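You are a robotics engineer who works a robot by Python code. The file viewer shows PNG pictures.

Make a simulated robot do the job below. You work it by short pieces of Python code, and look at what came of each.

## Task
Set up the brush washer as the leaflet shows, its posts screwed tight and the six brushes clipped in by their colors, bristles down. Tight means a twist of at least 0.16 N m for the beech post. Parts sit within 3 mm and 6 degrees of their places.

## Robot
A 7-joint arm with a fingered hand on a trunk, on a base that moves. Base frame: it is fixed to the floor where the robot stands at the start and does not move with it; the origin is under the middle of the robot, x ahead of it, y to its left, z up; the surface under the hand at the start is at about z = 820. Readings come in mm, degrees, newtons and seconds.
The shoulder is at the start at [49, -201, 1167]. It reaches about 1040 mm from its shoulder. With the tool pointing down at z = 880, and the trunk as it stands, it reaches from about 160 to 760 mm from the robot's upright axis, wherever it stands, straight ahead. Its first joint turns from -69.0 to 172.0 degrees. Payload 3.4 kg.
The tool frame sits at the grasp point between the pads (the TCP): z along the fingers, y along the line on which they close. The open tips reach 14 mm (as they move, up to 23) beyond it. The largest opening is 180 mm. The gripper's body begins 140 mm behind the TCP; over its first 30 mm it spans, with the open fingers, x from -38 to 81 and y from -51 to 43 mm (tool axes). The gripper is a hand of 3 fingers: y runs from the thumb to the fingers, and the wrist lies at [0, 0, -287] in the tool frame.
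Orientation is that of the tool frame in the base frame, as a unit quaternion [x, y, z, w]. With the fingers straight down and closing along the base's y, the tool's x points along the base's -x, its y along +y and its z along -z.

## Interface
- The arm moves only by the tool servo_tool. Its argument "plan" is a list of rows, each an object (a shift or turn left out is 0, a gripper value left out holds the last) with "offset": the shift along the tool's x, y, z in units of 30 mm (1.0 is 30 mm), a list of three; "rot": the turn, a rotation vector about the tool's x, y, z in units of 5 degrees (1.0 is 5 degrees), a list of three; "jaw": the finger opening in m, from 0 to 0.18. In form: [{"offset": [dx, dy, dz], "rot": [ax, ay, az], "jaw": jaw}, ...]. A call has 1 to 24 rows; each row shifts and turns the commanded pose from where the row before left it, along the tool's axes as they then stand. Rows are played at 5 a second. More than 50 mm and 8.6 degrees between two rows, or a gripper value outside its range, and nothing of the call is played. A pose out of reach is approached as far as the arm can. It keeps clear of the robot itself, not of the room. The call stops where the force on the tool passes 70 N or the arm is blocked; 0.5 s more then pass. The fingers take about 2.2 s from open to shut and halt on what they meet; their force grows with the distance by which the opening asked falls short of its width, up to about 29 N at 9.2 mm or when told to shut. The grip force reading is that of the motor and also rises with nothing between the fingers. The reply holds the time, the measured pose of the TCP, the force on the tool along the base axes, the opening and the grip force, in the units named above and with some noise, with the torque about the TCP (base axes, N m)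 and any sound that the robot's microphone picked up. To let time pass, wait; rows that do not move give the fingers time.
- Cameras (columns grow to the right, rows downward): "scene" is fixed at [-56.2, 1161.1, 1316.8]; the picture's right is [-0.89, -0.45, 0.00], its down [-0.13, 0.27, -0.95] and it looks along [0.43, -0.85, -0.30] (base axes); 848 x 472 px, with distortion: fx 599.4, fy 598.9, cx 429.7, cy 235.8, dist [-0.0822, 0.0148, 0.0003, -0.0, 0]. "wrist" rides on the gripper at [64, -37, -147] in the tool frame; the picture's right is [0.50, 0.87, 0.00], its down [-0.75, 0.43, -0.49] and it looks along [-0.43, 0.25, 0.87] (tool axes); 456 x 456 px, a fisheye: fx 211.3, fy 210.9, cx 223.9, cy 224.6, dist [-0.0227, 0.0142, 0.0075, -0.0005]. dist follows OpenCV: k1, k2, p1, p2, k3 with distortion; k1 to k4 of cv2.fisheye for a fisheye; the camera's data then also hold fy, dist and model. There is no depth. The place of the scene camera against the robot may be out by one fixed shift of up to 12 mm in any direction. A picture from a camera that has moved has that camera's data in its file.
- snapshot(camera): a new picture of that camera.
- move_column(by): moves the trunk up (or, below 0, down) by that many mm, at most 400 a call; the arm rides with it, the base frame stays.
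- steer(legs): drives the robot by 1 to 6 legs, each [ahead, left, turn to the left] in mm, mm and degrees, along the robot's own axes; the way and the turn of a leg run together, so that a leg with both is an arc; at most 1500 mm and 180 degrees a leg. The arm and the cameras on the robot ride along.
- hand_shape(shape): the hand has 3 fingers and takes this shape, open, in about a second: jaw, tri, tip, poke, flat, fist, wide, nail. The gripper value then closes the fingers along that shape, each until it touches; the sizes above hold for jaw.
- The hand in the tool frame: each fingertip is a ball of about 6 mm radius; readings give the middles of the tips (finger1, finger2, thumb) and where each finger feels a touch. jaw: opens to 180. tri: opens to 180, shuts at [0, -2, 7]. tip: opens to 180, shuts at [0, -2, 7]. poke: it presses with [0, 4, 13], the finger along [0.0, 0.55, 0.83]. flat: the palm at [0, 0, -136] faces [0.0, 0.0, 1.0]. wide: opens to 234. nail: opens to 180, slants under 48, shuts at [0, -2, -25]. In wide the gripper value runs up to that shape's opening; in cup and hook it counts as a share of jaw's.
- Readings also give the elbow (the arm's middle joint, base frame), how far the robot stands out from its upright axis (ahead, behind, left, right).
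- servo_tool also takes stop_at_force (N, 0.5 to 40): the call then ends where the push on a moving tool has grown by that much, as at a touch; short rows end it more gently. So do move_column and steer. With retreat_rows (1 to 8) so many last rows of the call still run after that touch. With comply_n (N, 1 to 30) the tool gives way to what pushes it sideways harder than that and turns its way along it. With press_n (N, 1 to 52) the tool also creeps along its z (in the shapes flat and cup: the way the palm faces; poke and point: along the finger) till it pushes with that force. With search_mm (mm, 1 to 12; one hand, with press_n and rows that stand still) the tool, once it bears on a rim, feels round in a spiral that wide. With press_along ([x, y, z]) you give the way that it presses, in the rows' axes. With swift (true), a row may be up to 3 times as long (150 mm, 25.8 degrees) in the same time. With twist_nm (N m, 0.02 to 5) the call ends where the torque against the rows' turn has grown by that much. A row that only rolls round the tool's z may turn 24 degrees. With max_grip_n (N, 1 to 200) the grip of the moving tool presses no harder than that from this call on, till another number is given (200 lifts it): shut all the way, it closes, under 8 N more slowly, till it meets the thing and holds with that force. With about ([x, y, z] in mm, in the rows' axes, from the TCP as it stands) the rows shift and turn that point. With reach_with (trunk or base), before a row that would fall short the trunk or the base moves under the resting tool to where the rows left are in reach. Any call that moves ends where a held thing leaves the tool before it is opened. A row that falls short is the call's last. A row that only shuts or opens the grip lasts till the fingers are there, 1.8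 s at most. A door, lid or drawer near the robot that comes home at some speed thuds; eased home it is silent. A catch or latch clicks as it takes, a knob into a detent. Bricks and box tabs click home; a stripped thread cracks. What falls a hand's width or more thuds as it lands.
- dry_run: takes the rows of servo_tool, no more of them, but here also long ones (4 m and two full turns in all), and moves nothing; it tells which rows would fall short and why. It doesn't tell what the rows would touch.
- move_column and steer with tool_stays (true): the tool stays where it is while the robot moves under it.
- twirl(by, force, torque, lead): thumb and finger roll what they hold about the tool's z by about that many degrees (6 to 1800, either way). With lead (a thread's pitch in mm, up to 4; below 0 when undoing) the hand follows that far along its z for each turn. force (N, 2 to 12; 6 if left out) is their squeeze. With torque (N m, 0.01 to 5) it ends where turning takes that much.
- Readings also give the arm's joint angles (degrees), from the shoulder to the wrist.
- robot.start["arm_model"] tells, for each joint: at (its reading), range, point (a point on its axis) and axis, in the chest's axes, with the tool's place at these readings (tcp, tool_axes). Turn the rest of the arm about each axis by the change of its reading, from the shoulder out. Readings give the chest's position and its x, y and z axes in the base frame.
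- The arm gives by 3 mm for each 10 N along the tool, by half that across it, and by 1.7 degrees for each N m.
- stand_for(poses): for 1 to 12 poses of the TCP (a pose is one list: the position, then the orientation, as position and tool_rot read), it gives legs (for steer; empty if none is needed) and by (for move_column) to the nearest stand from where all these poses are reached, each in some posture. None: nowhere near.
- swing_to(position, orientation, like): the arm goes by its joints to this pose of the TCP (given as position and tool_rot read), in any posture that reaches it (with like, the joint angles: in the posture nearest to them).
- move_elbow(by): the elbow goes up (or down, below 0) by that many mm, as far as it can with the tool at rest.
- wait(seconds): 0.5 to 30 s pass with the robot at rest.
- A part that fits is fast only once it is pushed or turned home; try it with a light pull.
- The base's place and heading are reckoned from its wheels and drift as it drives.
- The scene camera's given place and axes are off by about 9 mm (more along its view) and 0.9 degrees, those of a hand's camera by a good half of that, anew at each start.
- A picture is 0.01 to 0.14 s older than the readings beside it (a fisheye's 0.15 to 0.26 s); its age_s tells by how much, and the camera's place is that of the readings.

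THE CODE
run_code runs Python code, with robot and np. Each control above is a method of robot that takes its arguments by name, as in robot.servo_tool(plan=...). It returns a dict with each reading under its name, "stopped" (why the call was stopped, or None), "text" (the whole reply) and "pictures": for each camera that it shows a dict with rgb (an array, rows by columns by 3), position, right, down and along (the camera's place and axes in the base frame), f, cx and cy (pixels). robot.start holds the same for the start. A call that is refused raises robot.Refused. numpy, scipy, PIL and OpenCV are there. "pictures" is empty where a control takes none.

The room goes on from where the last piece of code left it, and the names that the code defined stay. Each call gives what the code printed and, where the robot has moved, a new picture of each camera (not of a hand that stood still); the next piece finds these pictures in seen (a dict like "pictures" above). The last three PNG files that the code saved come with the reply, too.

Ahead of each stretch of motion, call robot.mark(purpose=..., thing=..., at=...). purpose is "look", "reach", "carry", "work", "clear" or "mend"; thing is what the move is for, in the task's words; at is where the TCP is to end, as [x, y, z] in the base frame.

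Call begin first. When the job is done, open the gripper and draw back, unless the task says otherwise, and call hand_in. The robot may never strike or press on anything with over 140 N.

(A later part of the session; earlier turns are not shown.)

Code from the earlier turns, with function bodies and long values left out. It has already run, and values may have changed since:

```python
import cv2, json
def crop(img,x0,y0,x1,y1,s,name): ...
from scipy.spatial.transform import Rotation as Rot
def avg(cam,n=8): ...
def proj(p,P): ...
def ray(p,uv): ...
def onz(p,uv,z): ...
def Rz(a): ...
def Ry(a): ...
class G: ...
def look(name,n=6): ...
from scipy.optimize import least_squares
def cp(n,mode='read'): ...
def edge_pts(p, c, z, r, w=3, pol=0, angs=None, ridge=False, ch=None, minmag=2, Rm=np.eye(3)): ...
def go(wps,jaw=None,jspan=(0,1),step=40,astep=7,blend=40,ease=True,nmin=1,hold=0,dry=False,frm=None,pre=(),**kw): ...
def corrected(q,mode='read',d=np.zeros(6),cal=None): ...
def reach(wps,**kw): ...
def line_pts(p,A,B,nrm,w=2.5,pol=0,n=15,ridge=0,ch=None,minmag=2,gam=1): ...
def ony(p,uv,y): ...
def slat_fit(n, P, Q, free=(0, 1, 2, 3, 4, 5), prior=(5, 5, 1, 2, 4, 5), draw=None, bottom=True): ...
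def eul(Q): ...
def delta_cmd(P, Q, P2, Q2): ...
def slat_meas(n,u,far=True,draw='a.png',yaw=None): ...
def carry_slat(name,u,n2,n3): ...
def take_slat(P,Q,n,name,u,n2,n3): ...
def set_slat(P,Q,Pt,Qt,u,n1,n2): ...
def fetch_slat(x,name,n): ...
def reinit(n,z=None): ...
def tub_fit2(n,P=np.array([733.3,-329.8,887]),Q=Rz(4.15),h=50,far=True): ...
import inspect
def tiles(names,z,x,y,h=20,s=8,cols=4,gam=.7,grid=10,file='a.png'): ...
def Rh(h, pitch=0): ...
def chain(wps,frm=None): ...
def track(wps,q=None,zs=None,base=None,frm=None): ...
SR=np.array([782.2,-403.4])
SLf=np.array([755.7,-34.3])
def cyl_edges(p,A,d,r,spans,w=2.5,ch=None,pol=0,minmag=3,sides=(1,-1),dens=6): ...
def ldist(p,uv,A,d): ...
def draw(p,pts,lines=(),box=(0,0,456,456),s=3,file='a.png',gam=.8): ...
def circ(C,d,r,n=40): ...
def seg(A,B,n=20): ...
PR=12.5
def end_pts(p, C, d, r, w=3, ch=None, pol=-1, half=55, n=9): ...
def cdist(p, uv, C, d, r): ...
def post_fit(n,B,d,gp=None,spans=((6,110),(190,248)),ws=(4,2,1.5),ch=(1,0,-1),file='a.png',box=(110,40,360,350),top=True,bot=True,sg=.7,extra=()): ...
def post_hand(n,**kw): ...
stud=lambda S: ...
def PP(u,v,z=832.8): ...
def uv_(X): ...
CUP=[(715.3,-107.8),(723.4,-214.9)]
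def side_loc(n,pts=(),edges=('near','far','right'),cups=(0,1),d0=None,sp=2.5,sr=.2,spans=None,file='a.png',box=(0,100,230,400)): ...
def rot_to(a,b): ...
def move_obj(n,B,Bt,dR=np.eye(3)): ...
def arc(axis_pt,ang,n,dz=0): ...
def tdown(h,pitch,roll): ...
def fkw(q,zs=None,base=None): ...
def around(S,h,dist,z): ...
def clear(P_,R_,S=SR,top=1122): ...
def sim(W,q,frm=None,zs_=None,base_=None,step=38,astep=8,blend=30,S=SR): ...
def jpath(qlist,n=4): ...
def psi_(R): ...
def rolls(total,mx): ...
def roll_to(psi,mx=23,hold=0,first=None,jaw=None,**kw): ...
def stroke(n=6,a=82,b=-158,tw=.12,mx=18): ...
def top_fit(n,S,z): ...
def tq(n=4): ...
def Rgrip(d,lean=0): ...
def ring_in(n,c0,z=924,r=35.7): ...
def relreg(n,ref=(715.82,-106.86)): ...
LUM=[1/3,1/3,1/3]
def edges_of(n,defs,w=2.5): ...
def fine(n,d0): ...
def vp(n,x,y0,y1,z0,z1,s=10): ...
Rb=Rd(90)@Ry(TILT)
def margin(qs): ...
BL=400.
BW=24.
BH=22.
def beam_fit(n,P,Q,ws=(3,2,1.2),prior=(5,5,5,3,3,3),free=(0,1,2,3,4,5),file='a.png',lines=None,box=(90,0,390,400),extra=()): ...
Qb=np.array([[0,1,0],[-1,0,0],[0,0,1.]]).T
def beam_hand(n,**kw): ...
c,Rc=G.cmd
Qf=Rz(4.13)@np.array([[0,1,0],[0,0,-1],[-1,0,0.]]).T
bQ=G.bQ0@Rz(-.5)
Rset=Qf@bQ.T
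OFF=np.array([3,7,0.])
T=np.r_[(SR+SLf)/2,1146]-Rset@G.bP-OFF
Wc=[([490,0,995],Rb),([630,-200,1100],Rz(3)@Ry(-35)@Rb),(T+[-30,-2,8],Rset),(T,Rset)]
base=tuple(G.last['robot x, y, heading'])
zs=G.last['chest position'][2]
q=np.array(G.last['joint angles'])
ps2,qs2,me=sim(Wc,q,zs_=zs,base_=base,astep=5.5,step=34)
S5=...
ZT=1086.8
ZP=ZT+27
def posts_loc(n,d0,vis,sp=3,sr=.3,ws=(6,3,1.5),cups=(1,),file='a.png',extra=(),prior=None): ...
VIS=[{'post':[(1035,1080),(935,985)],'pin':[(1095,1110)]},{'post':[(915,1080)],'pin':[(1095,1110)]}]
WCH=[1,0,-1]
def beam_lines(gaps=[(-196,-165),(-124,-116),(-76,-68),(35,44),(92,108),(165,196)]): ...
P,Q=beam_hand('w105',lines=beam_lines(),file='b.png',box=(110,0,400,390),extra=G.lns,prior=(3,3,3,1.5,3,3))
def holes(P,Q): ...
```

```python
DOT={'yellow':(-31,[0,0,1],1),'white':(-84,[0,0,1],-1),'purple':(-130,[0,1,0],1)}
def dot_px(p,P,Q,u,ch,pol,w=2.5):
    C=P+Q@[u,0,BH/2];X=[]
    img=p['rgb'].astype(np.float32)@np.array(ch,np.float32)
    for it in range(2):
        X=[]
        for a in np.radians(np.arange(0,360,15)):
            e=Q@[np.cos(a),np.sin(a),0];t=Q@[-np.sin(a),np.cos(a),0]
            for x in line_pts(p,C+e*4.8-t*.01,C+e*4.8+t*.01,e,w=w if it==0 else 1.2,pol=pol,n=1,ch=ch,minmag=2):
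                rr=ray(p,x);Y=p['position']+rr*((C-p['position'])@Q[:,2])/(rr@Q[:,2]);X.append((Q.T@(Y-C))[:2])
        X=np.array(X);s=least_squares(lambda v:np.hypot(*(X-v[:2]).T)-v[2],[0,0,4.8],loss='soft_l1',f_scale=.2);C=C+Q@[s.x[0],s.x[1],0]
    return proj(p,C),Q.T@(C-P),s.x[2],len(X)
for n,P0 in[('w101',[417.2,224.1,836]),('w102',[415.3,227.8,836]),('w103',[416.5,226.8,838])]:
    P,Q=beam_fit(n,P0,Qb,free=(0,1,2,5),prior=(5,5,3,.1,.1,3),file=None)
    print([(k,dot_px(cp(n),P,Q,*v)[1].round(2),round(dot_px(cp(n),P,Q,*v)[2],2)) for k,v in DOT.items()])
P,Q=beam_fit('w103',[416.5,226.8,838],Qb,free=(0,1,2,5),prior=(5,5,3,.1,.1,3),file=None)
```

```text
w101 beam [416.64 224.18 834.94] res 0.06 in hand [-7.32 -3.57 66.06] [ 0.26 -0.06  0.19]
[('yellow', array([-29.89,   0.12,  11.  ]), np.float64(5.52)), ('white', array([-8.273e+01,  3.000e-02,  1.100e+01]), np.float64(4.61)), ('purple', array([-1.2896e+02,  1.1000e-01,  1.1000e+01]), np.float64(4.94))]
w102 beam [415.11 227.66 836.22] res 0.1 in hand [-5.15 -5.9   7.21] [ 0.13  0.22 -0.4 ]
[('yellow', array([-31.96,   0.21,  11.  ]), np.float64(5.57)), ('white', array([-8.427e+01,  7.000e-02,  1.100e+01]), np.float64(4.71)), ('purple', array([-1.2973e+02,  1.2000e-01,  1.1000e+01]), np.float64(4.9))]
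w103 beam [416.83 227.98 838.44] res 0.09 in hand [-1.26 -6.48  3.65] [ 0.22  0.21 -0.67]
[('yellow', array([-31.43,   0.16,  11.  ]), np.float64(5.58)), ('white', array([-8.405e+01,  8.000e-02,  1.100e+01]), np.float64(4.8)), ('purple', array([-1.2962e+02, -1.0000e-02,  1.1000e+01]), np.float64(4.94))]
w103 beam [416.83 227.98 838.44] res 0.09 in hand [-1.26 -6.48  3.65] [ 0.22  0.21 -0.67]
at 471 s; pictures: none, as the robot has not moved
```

```python
def scam(S,v):
    o=dict(S);C=np.array([S['right'],S['down'],S['along']],float);C=C@Rot.from_rotvec(np.radians(v[3:])).as_matrix().T
    o['right'],o['down'],o['along']=C;o['position']=np.array(S['position'],float)+v[:3];return o
def scene_cal(S,v0=np.zeros(6),spans=([(1045,1080)],[(1000,1070)]),ws=(9,5,4)):
    v=np.array(v0,float);Z=np.array([0,0,1.])
    for w in ws:
        q=scam(S,v);E=[];Tp=[]
        for A,sp in zip((SLf,SR),spans):
            A3=np.r_[A,0];E+=[(x,A3) for x in cyl_edges(q,A3,Z,PR,sp,w=w,ch=[1,0,-1],pol=-1,dens=5,minmag=1)]
        rt=np.array(q['right']);rt[2]=0;rt/=np.linalg.norm(rt)
        for o in(-8,8):
            X=np.r_[SLf,ZT+1.2]+rt*o;Tp+=[(x,X) for x in line_pts(q,X-.01*rt,X+.01*rt,Z,w=w,pol=-1,n=1,ch=[1,0,-1],minmag=1)]
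        def res(x):
            c=scam(S,x[:6]);r=[ldist(c,u,A,Z)-PR-x[6] for u,A in E]
            for u,X in Tp: r.append((proj(c,X)[1]-u[1])*2.5)
            return np.r_[np.array(r)/.3,x[:3]/8,x[3:6]/.6,x[6]/1]
        s=least_squares(res,np.r_[v,0],loss='soft_l1');v=s.x[:6]
    print('scene',s.x.round(2),len(E),len(Tp),np.median(abs(s.fun[:len(E)]*.3)).round(2));return v,s.x[6]
G.sv,G.sb=scene_cal(S5);SQ=scam(S5,G.sv)
DU={'yellow':-30.3,'white':-83.0,'purple':-128.9}
def beam_joint(n,S,P,Q,draw_=True,ws=(2.5,1.5,1.2),wdot=.5,right_end=True):
    p=cp(n);sq=scam(S,G.sv);h=BH/2;w2=BW/2;l=BL/2
    gp=p['P']+p['R']@np.array([-.8,-6.3,3.8])
    for w in ws:
        O=[]
        for A,B_,nr,pol,ch in beam_lines():
            A=np.array(A,float);B_=np.array(B_,float);end=abs(nr[0])>.5
            O+=[(p,x,A,B_,211*(1.5 if end else 1)) for x in line_pts(p,P+Q@A,P+Q@B_,Q@np.array(nr,float),w=w*(2 if end else 1),pol=pol,n=6 if end else max(2,int(np.linalg.norm(B_-A)/5)),ch=ch,minmag=1.5)]
        Dt=[(dot_px(p,P,Q,DU[k],*v[1:])[0],np.array([DU[k],0,h+.3])) for k,v in DOT.items()]
        rt=np.array(sq['right']);rt[2]=0;rt/=np.linalg.norm(rt);b=G.sb;OS=[]
        SL_=[((l,-7,-h),(l,7,-h),-1,-1,WCH,b),((l,-7,h),(l,7,h),1,1,LUM,0)]+([((-l,-6,h),(-l,6,h),1,-1,WCH,b)] if right_end else [])
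        for A,B_,sg,pol,ch,bb in SL_:
            off=Q.T@(rt*sg*bb);A=np.array(A,float);B_=np.array(B_,float)
            e=line_pts(sq,P+Q@A,P+Q@B_,rt*sg,w=w*2.5,pol=pol,n=5,ch=ch,minmag=.7);OS+=[(sq,x,A+off,B_+off,600*(1 if A[0]>0 else .5)) for x in e]
        P0,Q0=P,Q
        def get(x): return P0+x[:3],Rot.from_rotvec(np.radians(x[3:])).as_matrix()@Q0
        def res(x):
            P,Q=get(x);r=[]
            for c,u,A,B_,f in O+OS:
                nn=np.cross(P+Q@A-c['position'],P+Q@B_-c['position']);r.append(ray(c,u)@nn/np.linalg.norm(nn)*f)
            for u,X in Dt: r+=list((proj(p,P+Q@X)-u)*wdot)
            return np.r_[r,(P-gp)*.15,eul(G.bQ0.T@p['R'].T@Q)[0]*.05 if False else np.degrees(np.arcsin((p['R']@G.bQ0)[:,1]@Q[:,2]))*.15]
        s=least_squares(res,np.zeros(6),loss='soft_l1',f_scale=.25);P,Q=get(s.x)
    G.bP=p['R'].T@(P-p['P']);G.bQ=p['R'].T@Q
    print(n,'in hand',G.bP.round(2),eul(G.bQ0.T@G.bQ),'res',np.median(abs(s.fun[:len(O)])).round(2),'scene',s.fun[len(O):len(O)+len(OS)].round(2),'dots',(s.fun[len(O)+len(OS):-4]/wdot).round(1))
    print('   holes',[(hh-np.r_[S_,ZP]).round(2) for hh,S_ in zip(holes(P,Q),(SLf,SR))],eul(Qf.T@Q))
    if draw_:
        cs=[P+Q@[sx*l,sy*w2,sz*h] for sz in(1,-1) for sx,sy in[(1,1),(1,-1),(-1,-1),(-1,1)]];ln=[seg(cs[i],cs[j]) for i,j in[(0,1),(1,2),(2,3),(3,0),(4,5),(5,6),(0,4),(1,5)]]
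        draw(p,[o[1] for o in O],ln+G.lns,box=(110,0,400,390),s=4,file='a.png');draw(sq,[o[1] for o in OS],ln+G.lns[:4],box=(330,95,430,160),s=14,file='b.png')
    return P,Q
G.bP=np.array([-.8,-6.3,3.8]);G.bQ=G.bQ0@Rz(-.5);p=cp('w105')
P,Q=beam_joint('w105',S5,p['P']+p['R']@G.bP,p['R']@G.bQ)
```

```text
scene [-0.48 -5.47 -2.18 -0.23  0.47  0.34 -0.63] 42 2 0.14
w105 in hand [-3.28 -5.47  3.82] [ 6.45  1.29 -0.59] res 0.31 scene [ 0.41  0.58  0.75  0.92  1.09 -0.35 -0.09 -0.04  0.09 -0.03  0.39] dots [-3.3  2.3 -2.1  2.7 -2.   1.1]
   holes [array([ 0.69,  1.89, 22.84]), array([-10.  ,   1.33,  21.99])] [ 6.61  1.68 -0.13]
at 471 s; pictures: a.png, b.png
```

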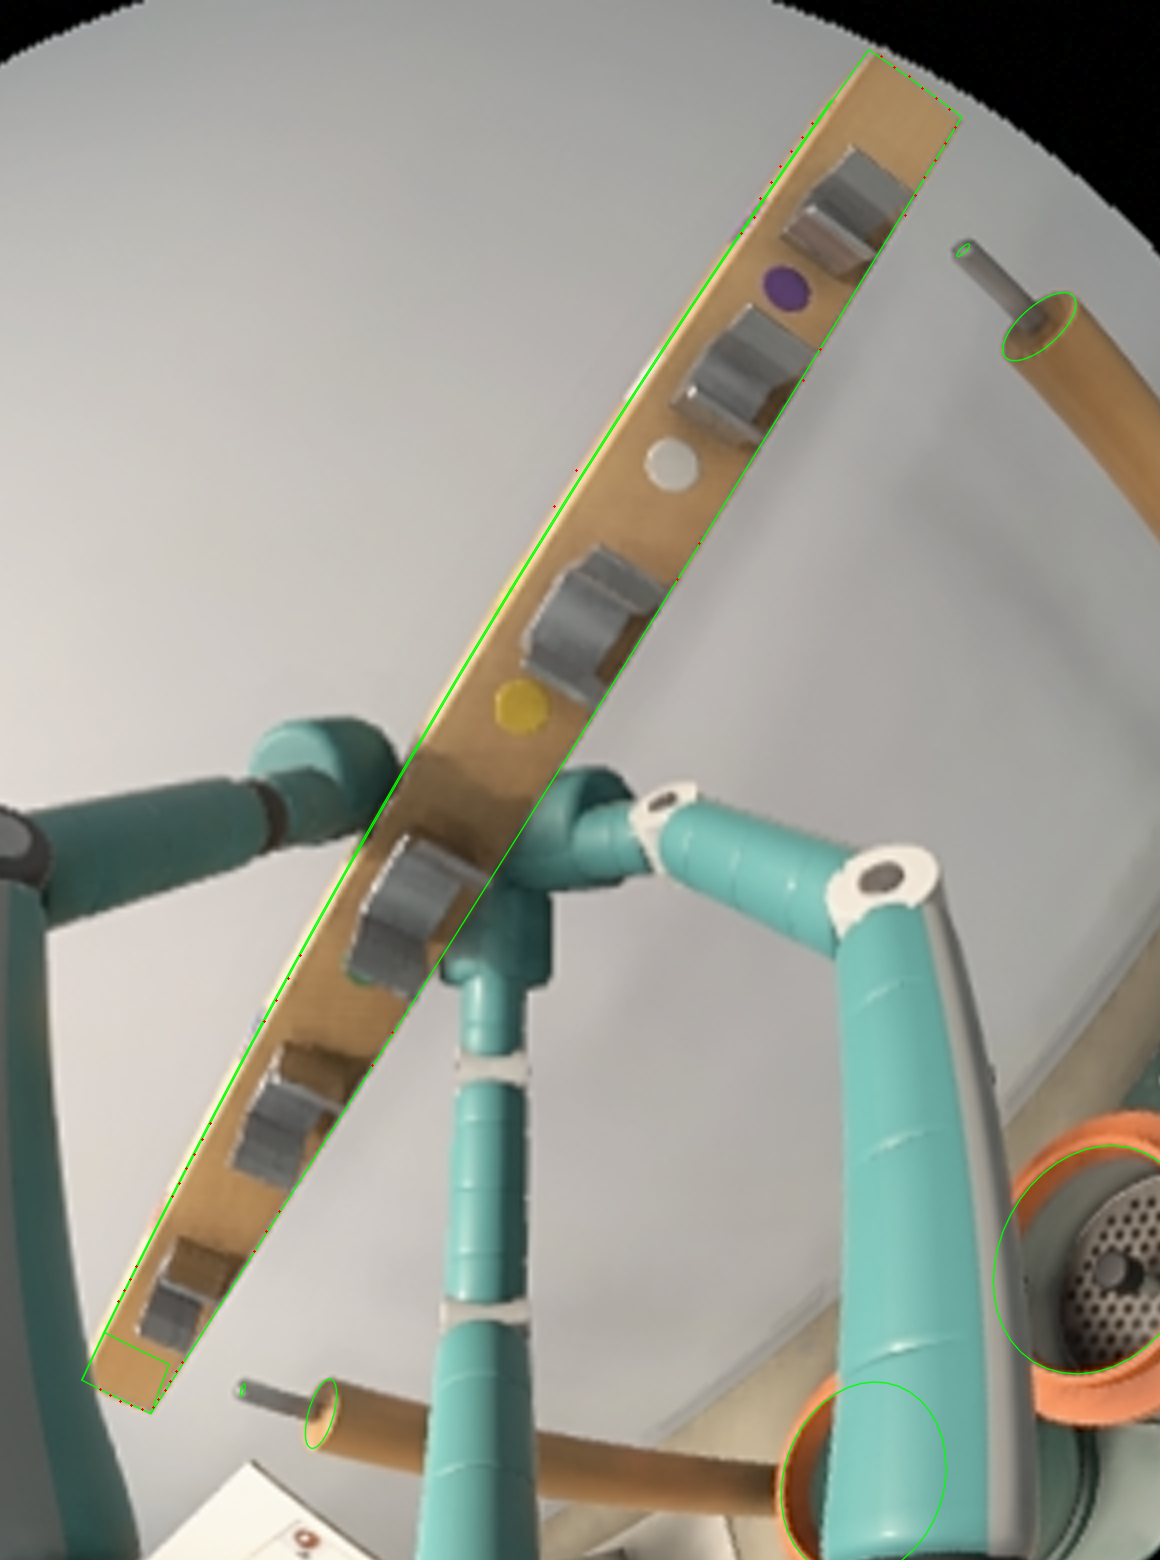

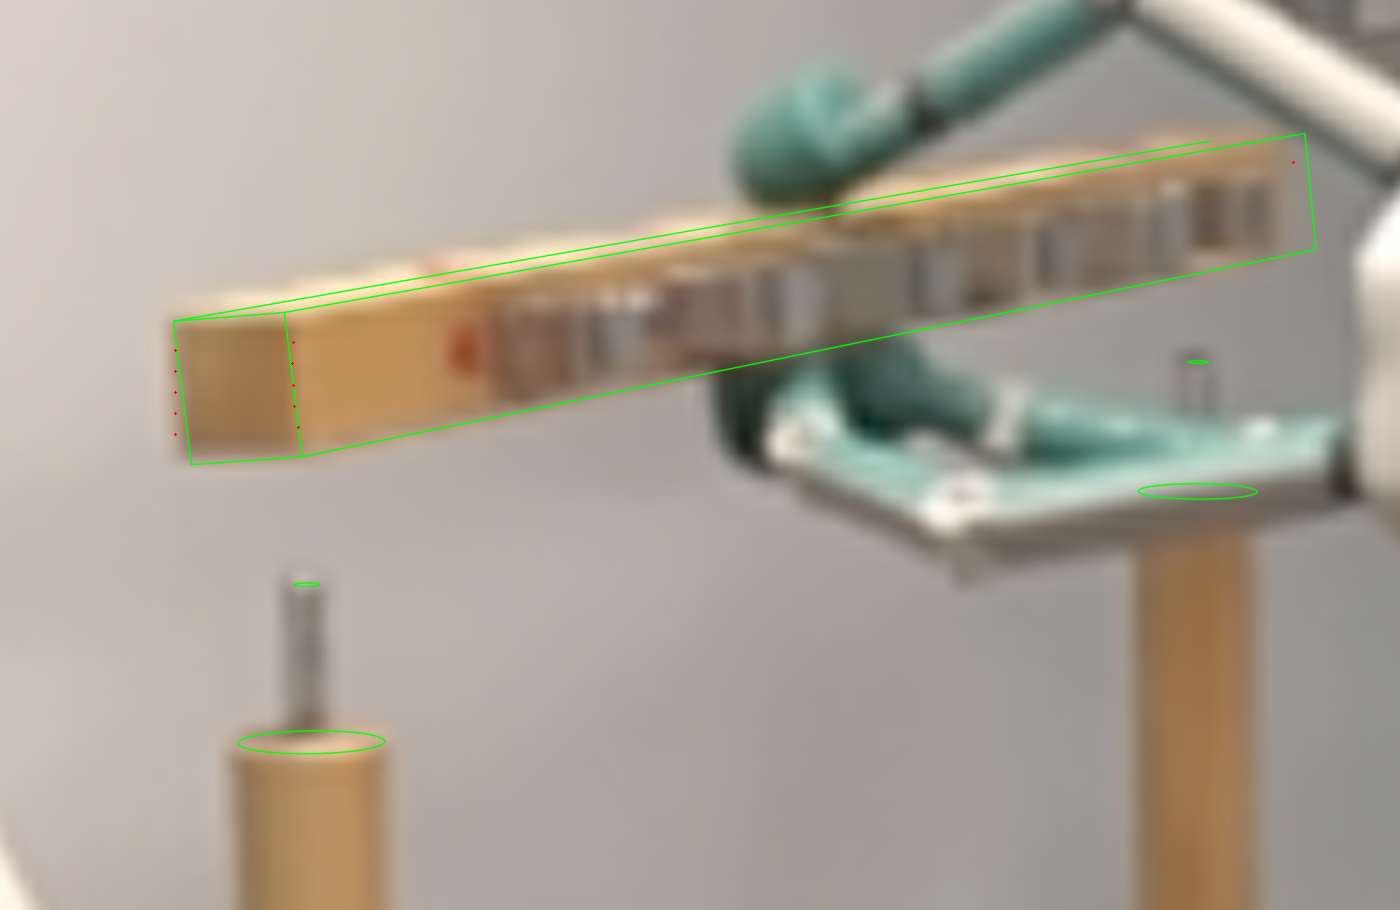

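```python
def beam_lines(gaps=[(-196,-165),(-122,-116),(-74,-68),(35,44),(92,108),(165,196)]):
    h=BH/2;w2=BW/2;l=BL/2
    L=[((a,w2,h),(b,w2,h),(0,1,0),-1,WCH) for a,b in gaps]+[((a,-w2,h),(b,-w2,h),(0,-1,0),1,LUM) for a,b in [(-125,-108),(-80,-62),(35,55),(90,120),(160,180)]]
    L+=[((sg*l,-9,h),(sg*l,9,h),(sg,0,0),-1,WCH) for sg in(1,-1)];return L
src=inspect.getsource(beam_joint).replace('Q[:,2]))*.15]','Q[:,2]))*.8]').replace('600*(1 if A[0]>0 else .5)','600*(1 if A[0]>0 else .7)');exec(src)
for wd in(.2,.7,2):
    G.bP=np.array([-.8,-6.3,3.8]);G.bQ=G.bQ0@Rz(-.5)
    P,Q=beam_joint('w105',S5,p['P']+p['R']@G.bP,p['R']@G.bQ,wdot=wd,draw_=wd==.7,ws=(2,1.5,1.2))
```

```text
w105 in hand [ 0.1  -5.37  7.93] [-0.03  1.17 -0.72] res 0.15 scene [ 0.45  0.49  0.53  0.56  0.56 -0.26 -0.26 -0.26 -0.34 -0.51  0.2   0.15
  0.12  0.26  0.22] dots [-0.1 -1.2  0.7  0.1 -0.1  0.2]
   holes [array([ 5.37, -1.86, 23.12]), array([-4.53, -2.38, 21.41])] [ 0.12  1.56 -0.26]
w105 in hand [ 0.05 -5.33  8.06] [-0.    1.24 -0.71] res 0.15 scene [ 0.32  0.32  0.37  0.41  0.46 -0.36 -0.32 -0.4  -0.23 -0.64  0.2   0.22
  0.22  0.2   0.16] dots [-0.1 -1.1  0.7  0.2 -0.1  0.3]
   holes [array([ 5.72, -1.81, 23.04]), array([-4.63, -2.35, 21.4 ])] [ 0.15  1.63 -0.25]
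w105 in hand [ 0.14 -5.37  8.02] [-0.04  1.23 -0.72] res 0.1 scene [ 0.37  0.37  0.41  0.46  0.5  -0.35 -0.31 -0.18 -0.34 -0.63  0.27  0.22
  0.2   0.18  0.25] dots [-0.1 -1.2  0.8  0.1 -0.1  0.2]
   holes [array([ 5.66, -1.89, 23.1 ]), array([-4.64, -2.43, 21.42])] [ 0.11  1.62 -0.26]
at 471 s; pictures: a.png, b.png
```

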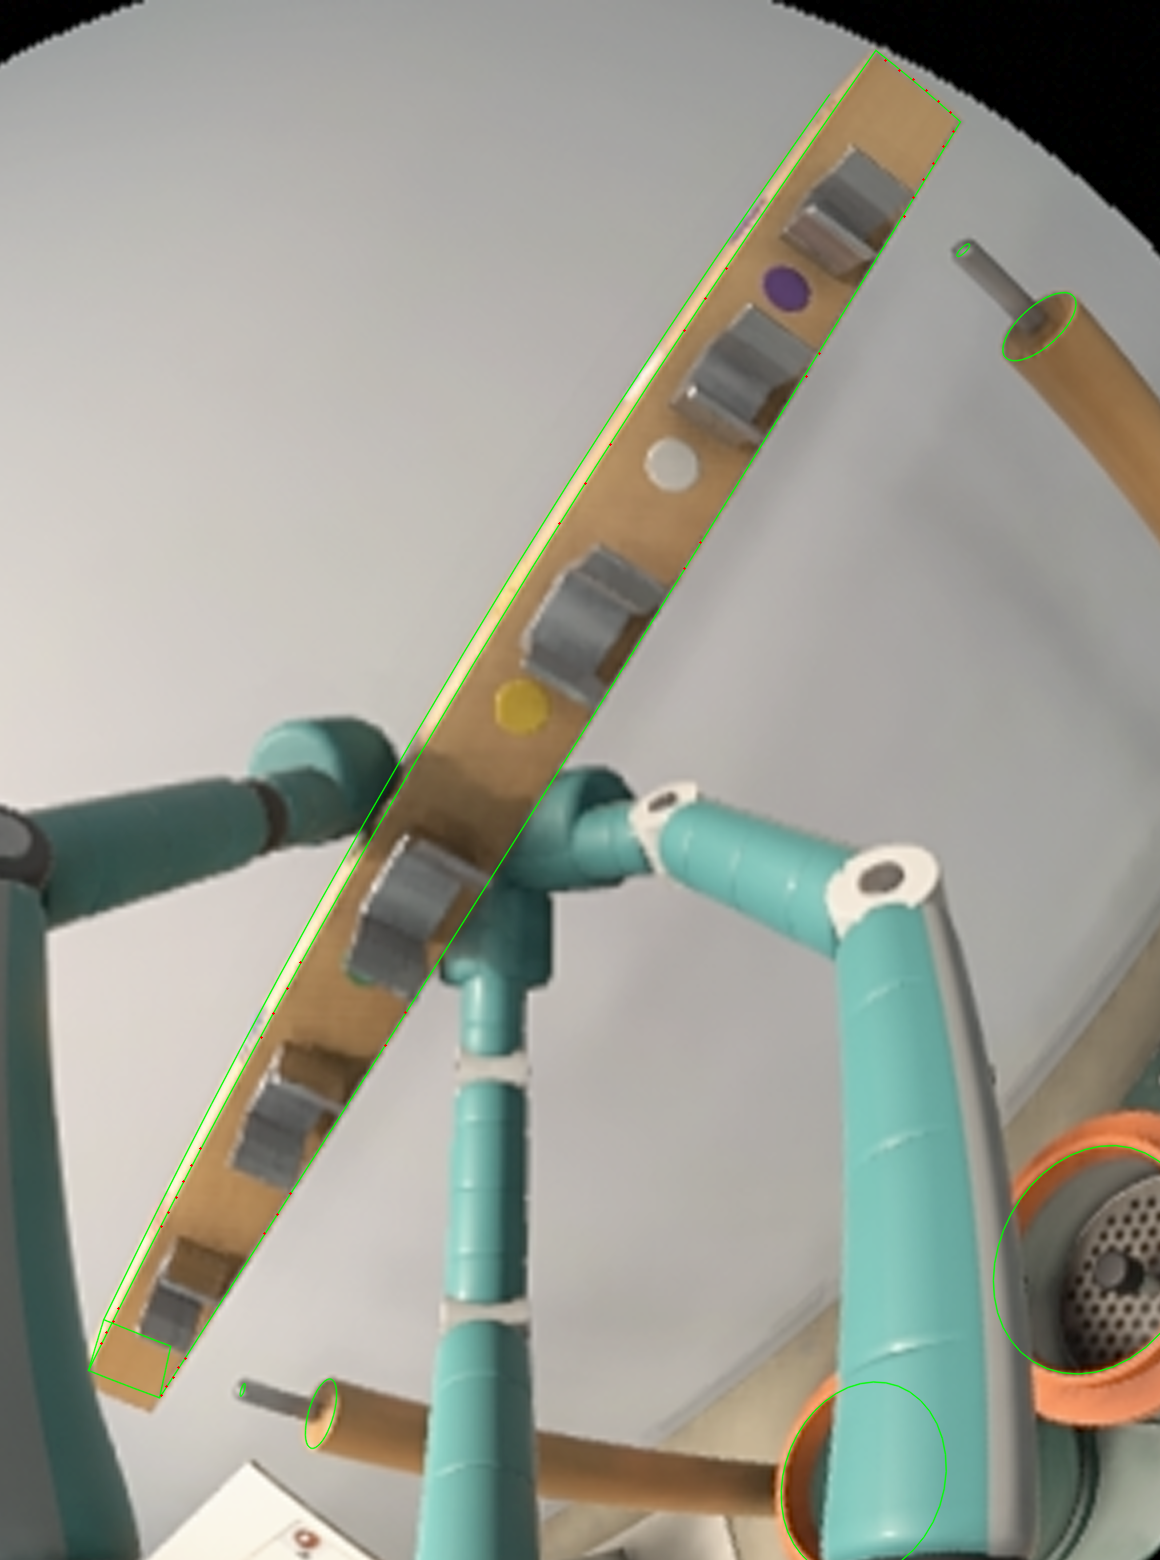

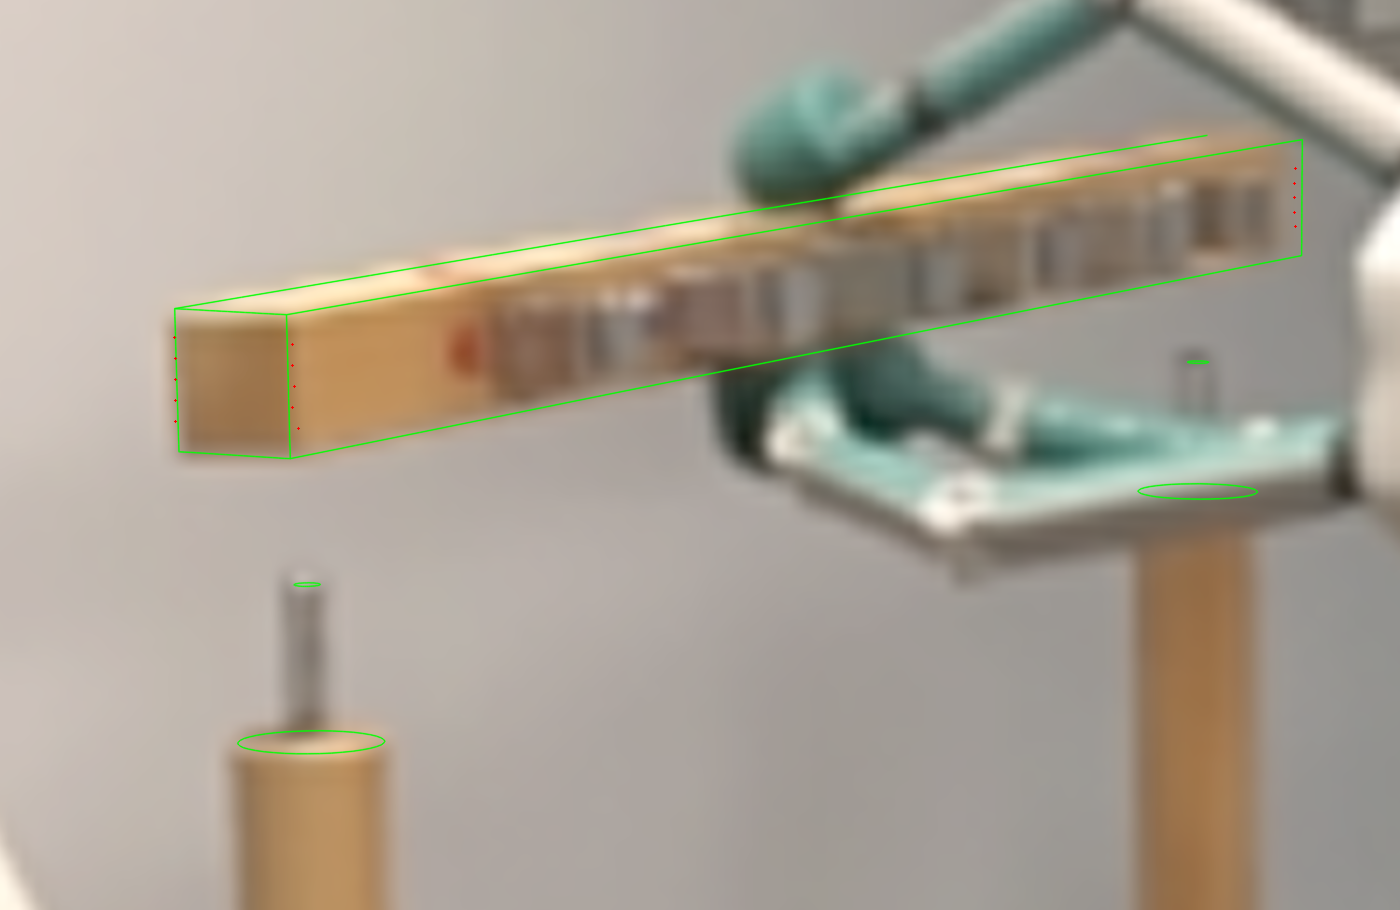

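```python
import inspect
print(G.bP,G.bQ,BL,BH,BW)
try: print(P,Q)
except Exception as e: print(e)
from PIL import Image
im=G.pics['w105']['rgb']
Image.fromarray(cv2.resize(np.ascontiguousarray(im).astype(np.uint8),None,fx=3,fy=3,interpolation=cv2.INTER_CUBIC)).save('a.png')
im=S5['rgb'] if isinstance(S5,dict) else S5
Image.fromarray(cv2.resize(np.ascontiguousarray(im).astype(np.uint8),None,fx=1.6,fy=1.6,interpolation=cv2.INTER_CUBIC)).save('b.png')
```

```text
[ 0.13627575 -5.36780463  8.01956742] [[-9.88225716e-01 -1.24942743e-02  1.52492059e-01]
 [-1.25681394e-02  9.99920903e-01  4.79549413e-04]
 [-1.52485989e-01 -1.44263839e-03 -9.88304579e-01]] 400.0 22.0 24.0
[ 769.48393914 -221.06291489 1148.05908029] [[-0.0437899  -0.00224421 -0.99903824]
 [ 0.99903036  0.00446405 -0.04379958]
 [ 0.00455805 -0.99998752  0.00204655]]
at 471 s; pictures: a.png, b.png
```

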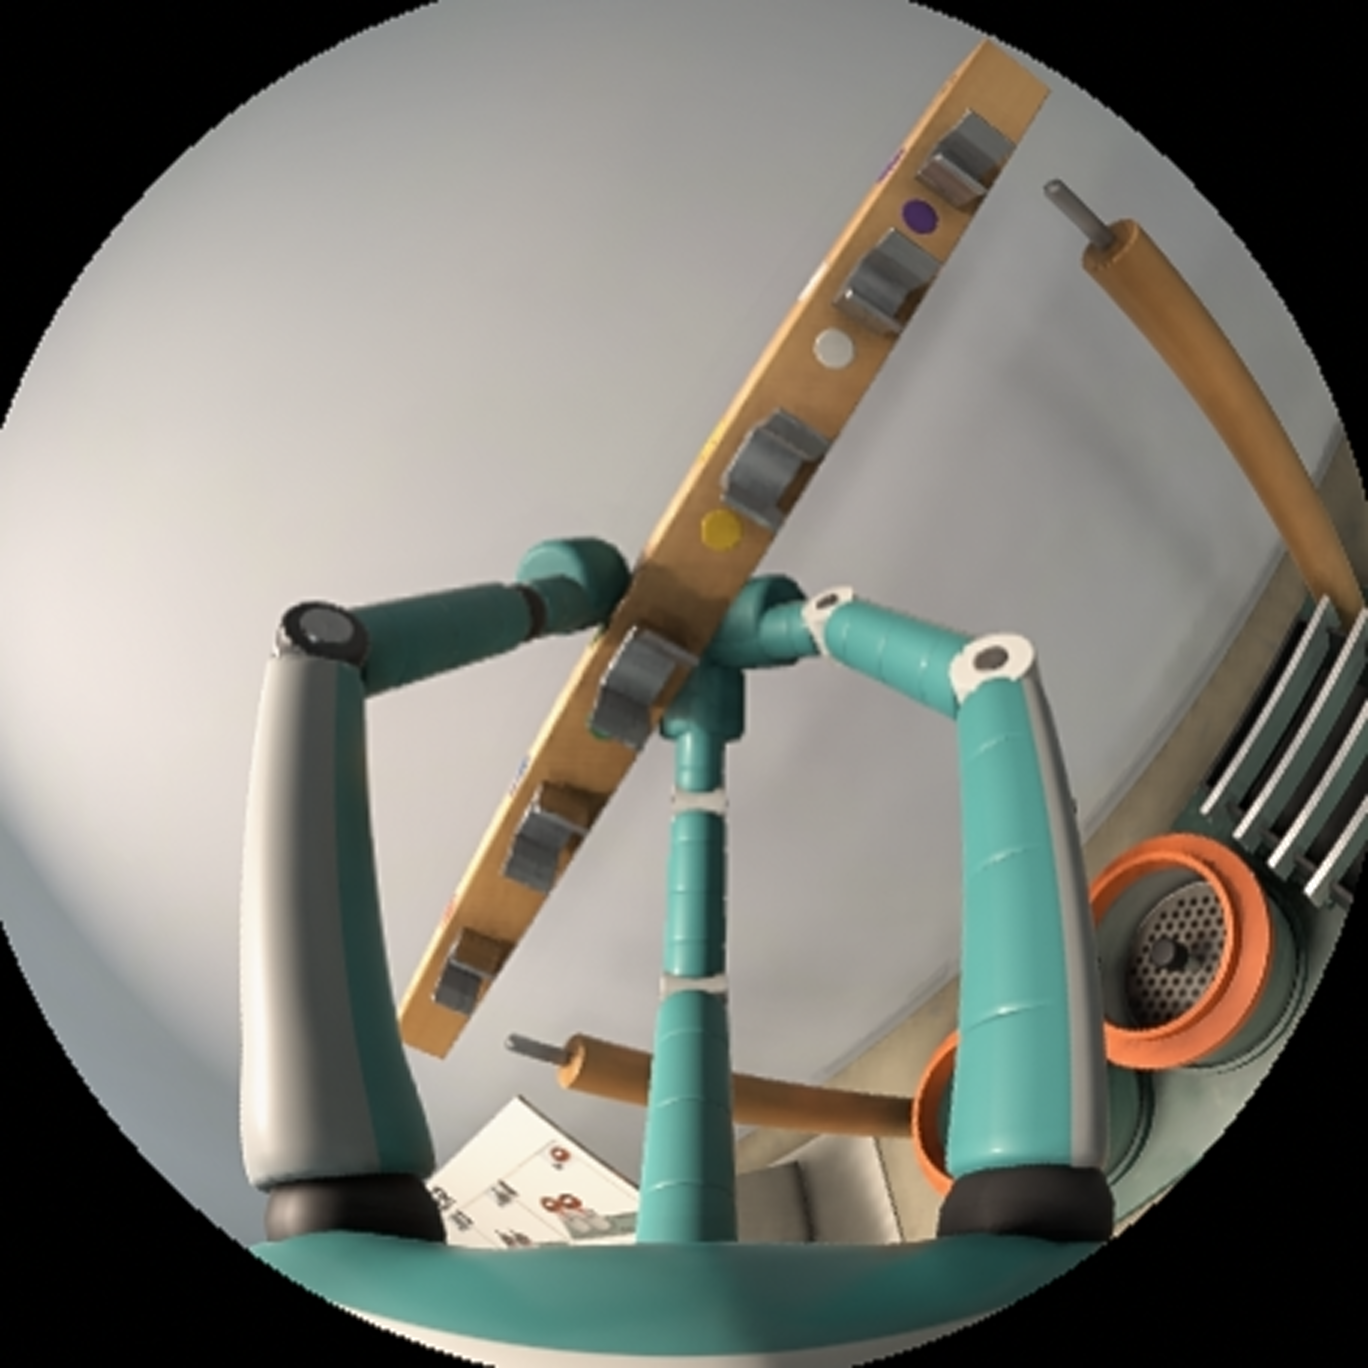

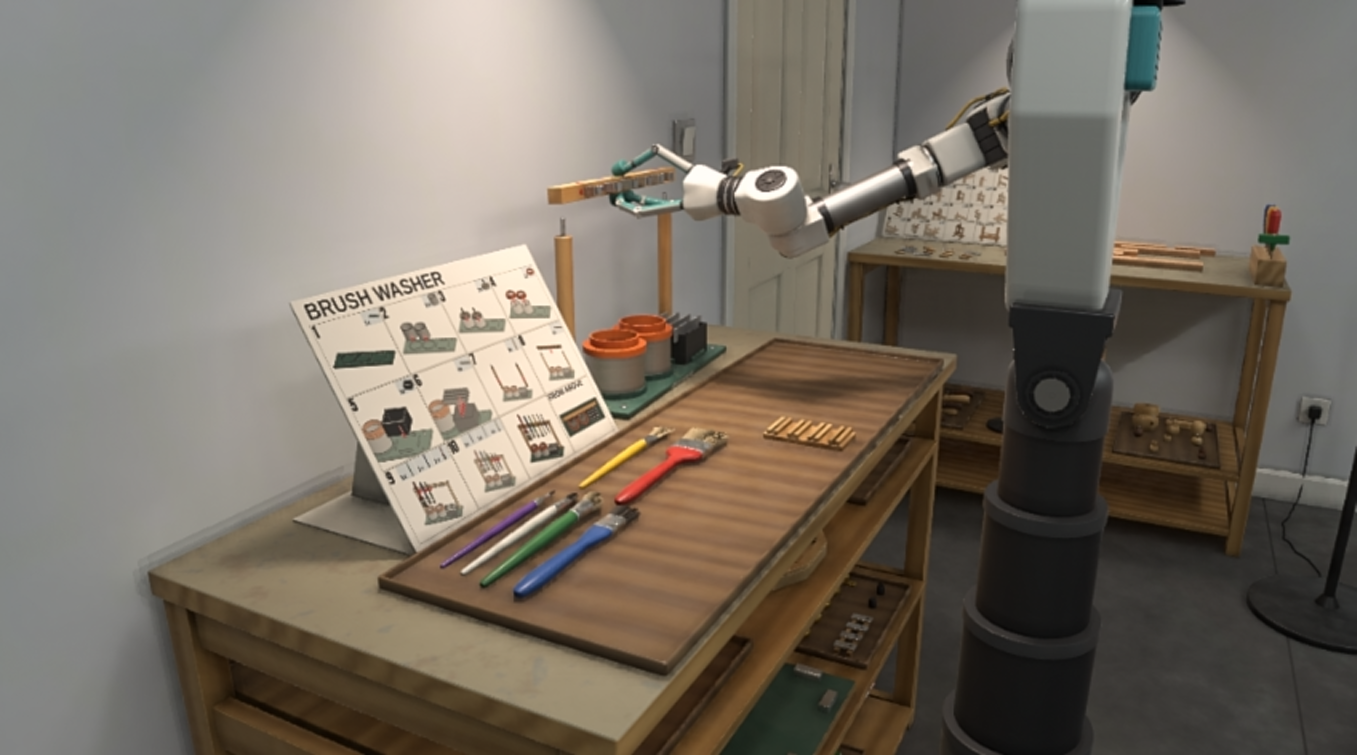

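```python
p=cp('w105')
def wire(P,Q,L=400):
    h=12;w2=11;l=L/2
    h,w2=BH/2,BW/2
    cs=[P+Q@[sx*l,sy*w2,sz*h] for sz in(1,-1) for sx,sy in[(1,1),(1,-1),(-1,-1),(-1,1)]]
    return [seg(cs[i],cs[j]) for i,j in[(0,1),(1,2),(2,3),(3,0),(4,5),(5,6),(6,7),(7,4),(0,4),(1,5),(2,6),(3,7)]]
pins=[circ(np.r_[S,z],np.array([0,0,1.]),r) for S in(SLf,SR) for z,r in[(ZT,PR),(ZP,2.2)]]
a=draw(p,[],wire(P,Q)+pins,box=(120,300,220,380),s=10,file=None)
b=draw(p,[],wire(P,Q)+pins,box=(290,0,390,100),s=10,file=None)
Image.fromarray(np.vstack([a,b])).save('a.png')
sc=scam(S5,G.sv)
print(proj(sc,np.r_[SLf,ZP]))
c=draw(sc,[],wire(P,Q)+pins,box=(330,90,440,160),s=12,file='b.png')
```

```text
[351.43907905 136.25756742]
at 471 s; pictures: a.png, b.png
```

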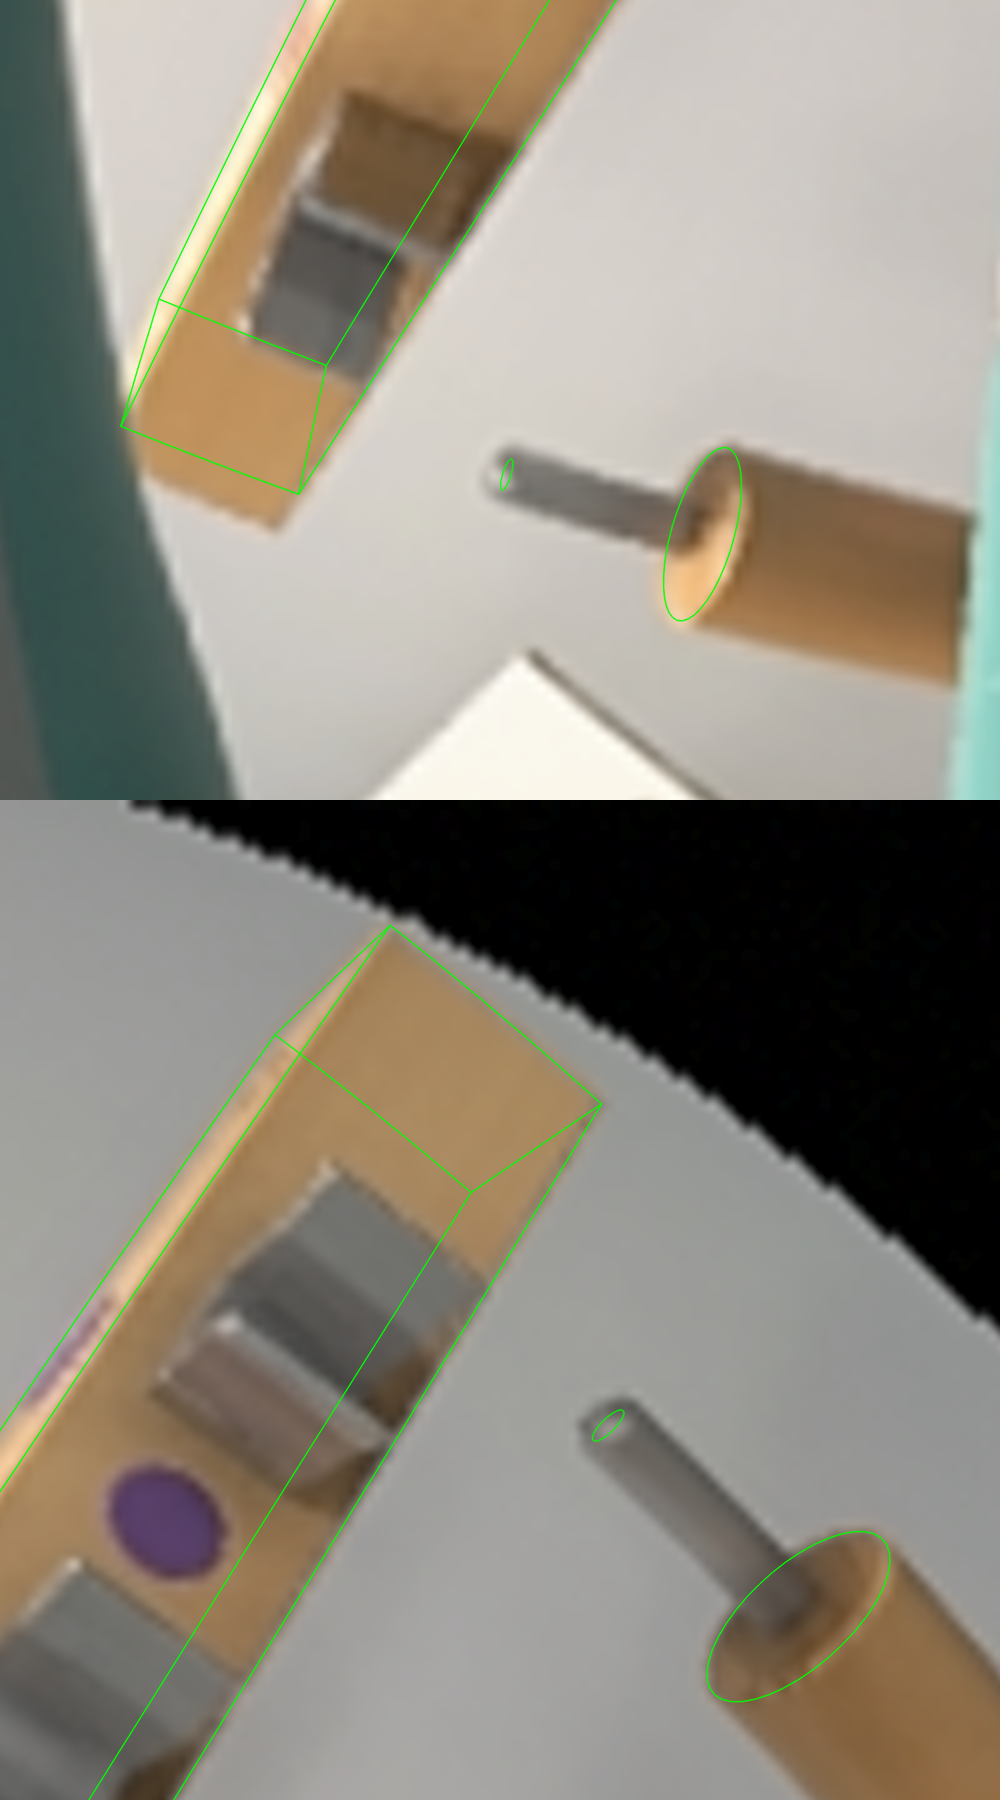

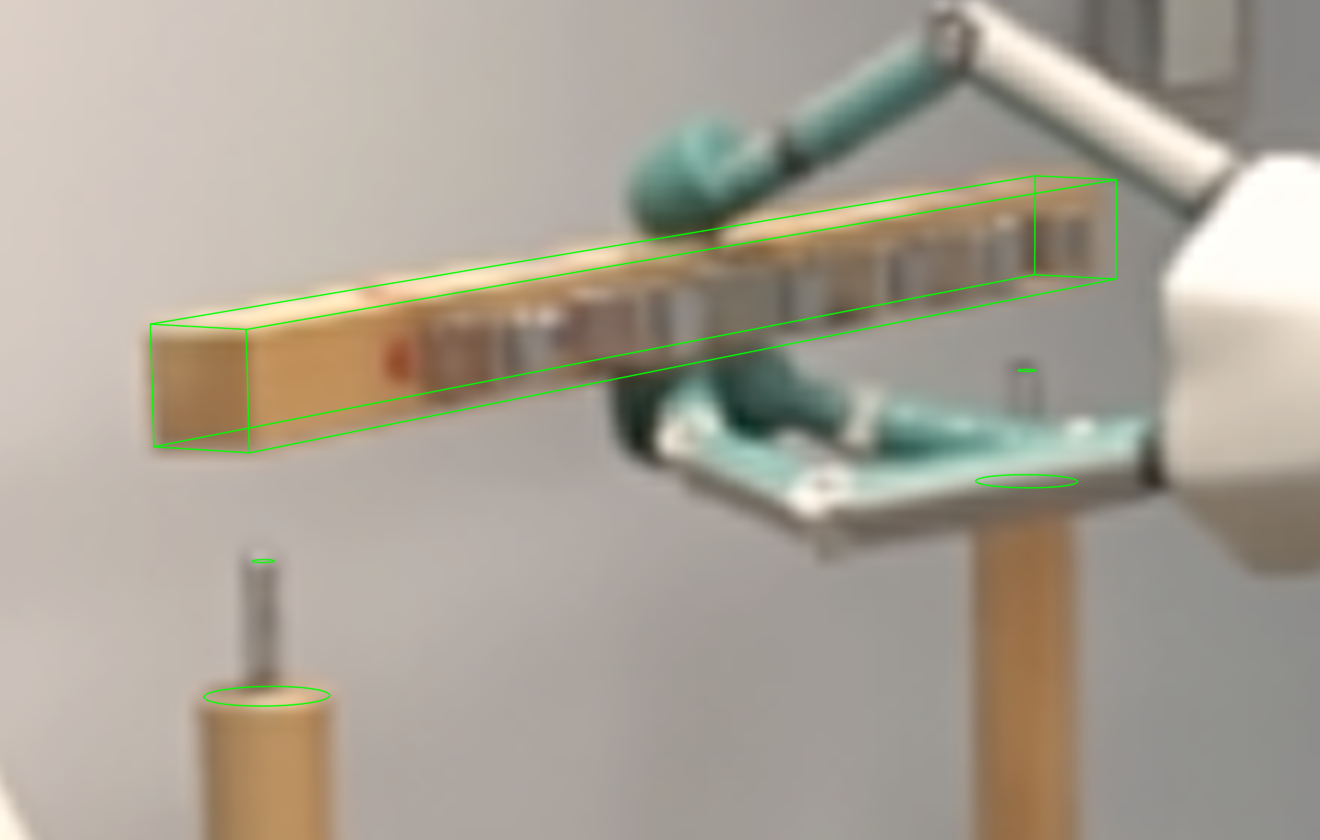

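```python
def beam_joint2(n,S,P,Q,ws=(4,2.5,1.5),wdot=1.,sL=1.,wsc=1.,file='a.png',L0=400.):
    p=cp(n);sc=scam(S,G.sv) if S is not None else None;h=11;w2=12
    P=np.array(P,float);L=L0;bias=0
    gaps=[(-196,-165),(-122,-116),(-74,-68),(35,44),(92,108),(165,196)]
    for it,w in enumerate(ws):
        l=L/2;obs=[]
        def add(c,A,B,nr,pol,ch,ww,nn,wt,kind):
            A=np.array(A,float);B=np.array(B,float);e=line_pts(c,P+Q@A,P+Q@B,Q@np.array(nr,float),w=ww,pol=pol,n=nn,ch=ch,minmag=1.2)
            if e: obs.append((c,np.array([ray(c,u) for u in e]),A,B,np.array(nr,float),wt,kind,e))
        for a,b in gaps: add(p,(a,w2,h),(b,w2,h),(0,1,0),-1,WCH,w,max(2,int((b-a)/5)),1,'bot')
        for a,b in [(-190,-160),(-125,-108),(-80,-62),(35,55),(90,120),(160,180)]:
            add(p,(a,-w2,h),(b,-w2,h),(0,-1,0),1,LUM,min(w,1.5),4,.5,'topf')
            add(p,(a,-w2,-h),(b,-w2,-h),(0,-1,0),-1,WCH,min(w,1.5),4,.5,'topb')
        for sg in(1,-1): add(p,(sg*l,-6,h),(sg*l,9,h),(sg,0,0),-1,WCH,(18 if it==0 else 4) if sg>0 else w*1.5,8,1.5,'end')
        if sc is not None:
            add(sc,(l,-7,-h),(l,8,-h),(0,0,-1),-1,LUM if 0 else [1,0,-1],w*1.5,5,wsc,'send')
            add(sc,(l,-7,-h),(l,8,-h),(0,0,-1),1,LUM,w*1.5,5,wsc,'send')
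            add(sc,(l,w2,-7),(l,w2,7),(0,1,0),1,LUM,w*1.5,4,wsc*.5,'sbot')
        dots=[]
        for u,ch,pol in[(-30.3,[0,1,-1],-1),(-83,[0,0,1],-1),(-128.9,[-1,0,1],-1)]:
            try: dots.append((u,dot_px(p,P,Q,u,ch,pol,w=4)[0]))
            except Exception as e: print('dot',u,e)
        def get(x): return P+x[:3],Rot.from_rotvec(np.radians(x[3:6])).as_matrix()@Q
        def res(x,raw=False):
            P1,Q1=get(x);r=[];K=[]
            for c,rr,A,B,nr,wt,kind,e in obs:
                A=A.copy();B=B.copy()
                if abs(abs(A[0])-l)<1e-6 and abs(abs(B[0])-l)<1e-6: A[0]=B[0]=np.sign(A[0])*x[6]/2
                a=P1+Q1@A-c['position'];b=P1+Q1@B-c['position'];nn=np.cross(a,b);nn/=np.linalg.norm(nn);nn*=np.sign(nn@(Q1@nr))
                v=rr@nn*(211 if c is p else 599)-(x[7] if (c is p and kind!='topf') else 0);r.append(v*wt);K.append((kind,round(float(A[0])),v.mean().round(2)))
            for u,px in dots:
                v=proj(p,P1+Q1@[u,0,h])-px;r.append(v*wdot);K.append(('dot',u,v.round(2)))
            if raw: return K
            return np.r_[np.concatenate(r),.25*(x[6]-400)/sL,.25*x[7]/.3,.25*np.degrees(np.arcsin(Q1[2,2]))/1.0]
        s=least_squares(res,np.r_[np.zeros(6),L,bias],loss='soft_l1',f_scale=.25);K=res(s.x,True);P,Q=get(s.x);L=s.x[6];bias=s.x[7]
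    H=holes(P,Q);G.K=K
    print('L',round(L,2),'bias',round(bias,2),'left',(H[0]-np.r_[SLf,ZP]).round(2),'right',(H[1]-np.r_[SR,ZP]).round(2),'err rotvec',np.degrees(Rot.from_matrix(Q@Qf.T).as_rotvec()).round(2),'in hand',(p['R'].T@(P-p['P'])).round(2))
    if file:
        a=draw(p,[u for o in obs if o[0] is p for u in o[7]],wire(P,Q,L)+pins,box=(110,0,400,380),s=4,file=file)
    return P,Q
P2,Q2=beam_joint2('w105',S5,P,Q);print(G.K)
_=beam_joint2('w105',None,P2,Q2,file=None);print(G.K)
_=beam_joint2('w105',S5,P2,Q2,sL=10,file=None);
_=beam_joint2('w105',None,P2,Q2,sL=10,file=None);
_=beam_joint2('w105',S5,P2,Q2,wdot=0.01,file=None);
```

```text
L 408.08 bias -0.02 left [ 2.67 -0.79 23.77] right [-2.45 -1.06 20.75] err rotvec [ 0.43  0.63 -0.81] in hand [-1.02 -5.38  7.6 ]
[('bot', -196, np.float64(0.08)), ('bot', -122, np.float64(0.82)), ('bot', -74, np.float64(-0.11)), ('bot', 35, np.float64(-0.23)), ('bot', 92, np.float64(0.02)), ('bot', 165, np.float64(-0.06)), ('topf', -190, np.float64(0.1)), ('topb', -190, np.float64(-0.27)), ('topf', -125, np.float64(0.11)), ('topb', -125, np.float64(0.05)), ('topf', -80, np.float64(-0.07)), ('topb', -80, np.float64(-0.01)), ('topf', 35, np.float64(-0.21)), ('topb', 35, np.float64(0.31)), ('topf', 90, np.float64(-0.31)), ('topf', 160, np.float64(-0.25)), ('end', 204, np.float64(0.06)), ('end', -204, np.float64(-0.03)), ('send', 204, np.float64(0.06)), ('send', 204, np.float64(0.13)), ('sbot', 204, np.float64(0.12)), ('dot', -30.3, array([0.49, 0.02])), ('dot', -83, array([-0.29,  1.56])), ('dot', -128.9, array([-1.07,  2.13]))]
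L 400.91 bias -0.36 left [-0.33 -1.13 24.38] right [-5.91 -1.43 21.58] err rotvec [ 0.43  0.16 -0.89] in hand [-0.3  -6.09  4.33]
[('bot', -196, np.float64(0.07)), ('bot', -122, np.float64(0.18)), ('bot', -74, np.float64(-0.16)), ('bot', 35, np.float64(-0.19)), ('bot', 92, np.float64(-0.01)), ('bot', 165, np.float64(-0.06)), ('topf', -190, np.float64(-0.12)), ('topb', -190, np.float64(-0.07)), ('topf', -125, np.float64(-0.21)), ('topb', -125, np.float64(-0.08)), ('topf', -80, np.float64(-0.3)), ('topb', -80, np.float64(-0.01)), ('topf', 35, np.float64(-0.42)), ('topb', 35, np.float64(0.13)), ('topf', 90, np.float64(-0.5)), ('topb', 90, np.float64(0.38)), ('topf', 160, np.float64(-0.36)), ('end', 200, np.float64(0.01)), ('end', -200, np.float64(0.03)), ('dot', -30.3, array([0.61, 0.07])), ('dot', -83, array([0.59, 0.34])), ('dot', -128.9, array([0.24, 0.21]))]
L 408.48 bias -0.02 left [ 2.63 -0.83 23.77] right [-2.22 -1.08 20.7 ] err rotvec [ 0.43  0.65 -0.77] in hand [-1.   -5.35  7.7 ]
L 401.72 bias -0.27 left [ 0.06 -1.16 24.25] right [-5.39 -1.45 21.45] err rotvec [ 0.42  0.24 -0.87] in hand [-0.33 -5.96  4.8 ]
L 403.51 bias -0.4 left [ 2.18  2.24 23.68] right [-7.89  1.71 21.85] err rotvec [ 0.27  0.2  -1.59] in hand [-3.6  -5.9   4.24]
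at 471 s; pictures: a.png
```

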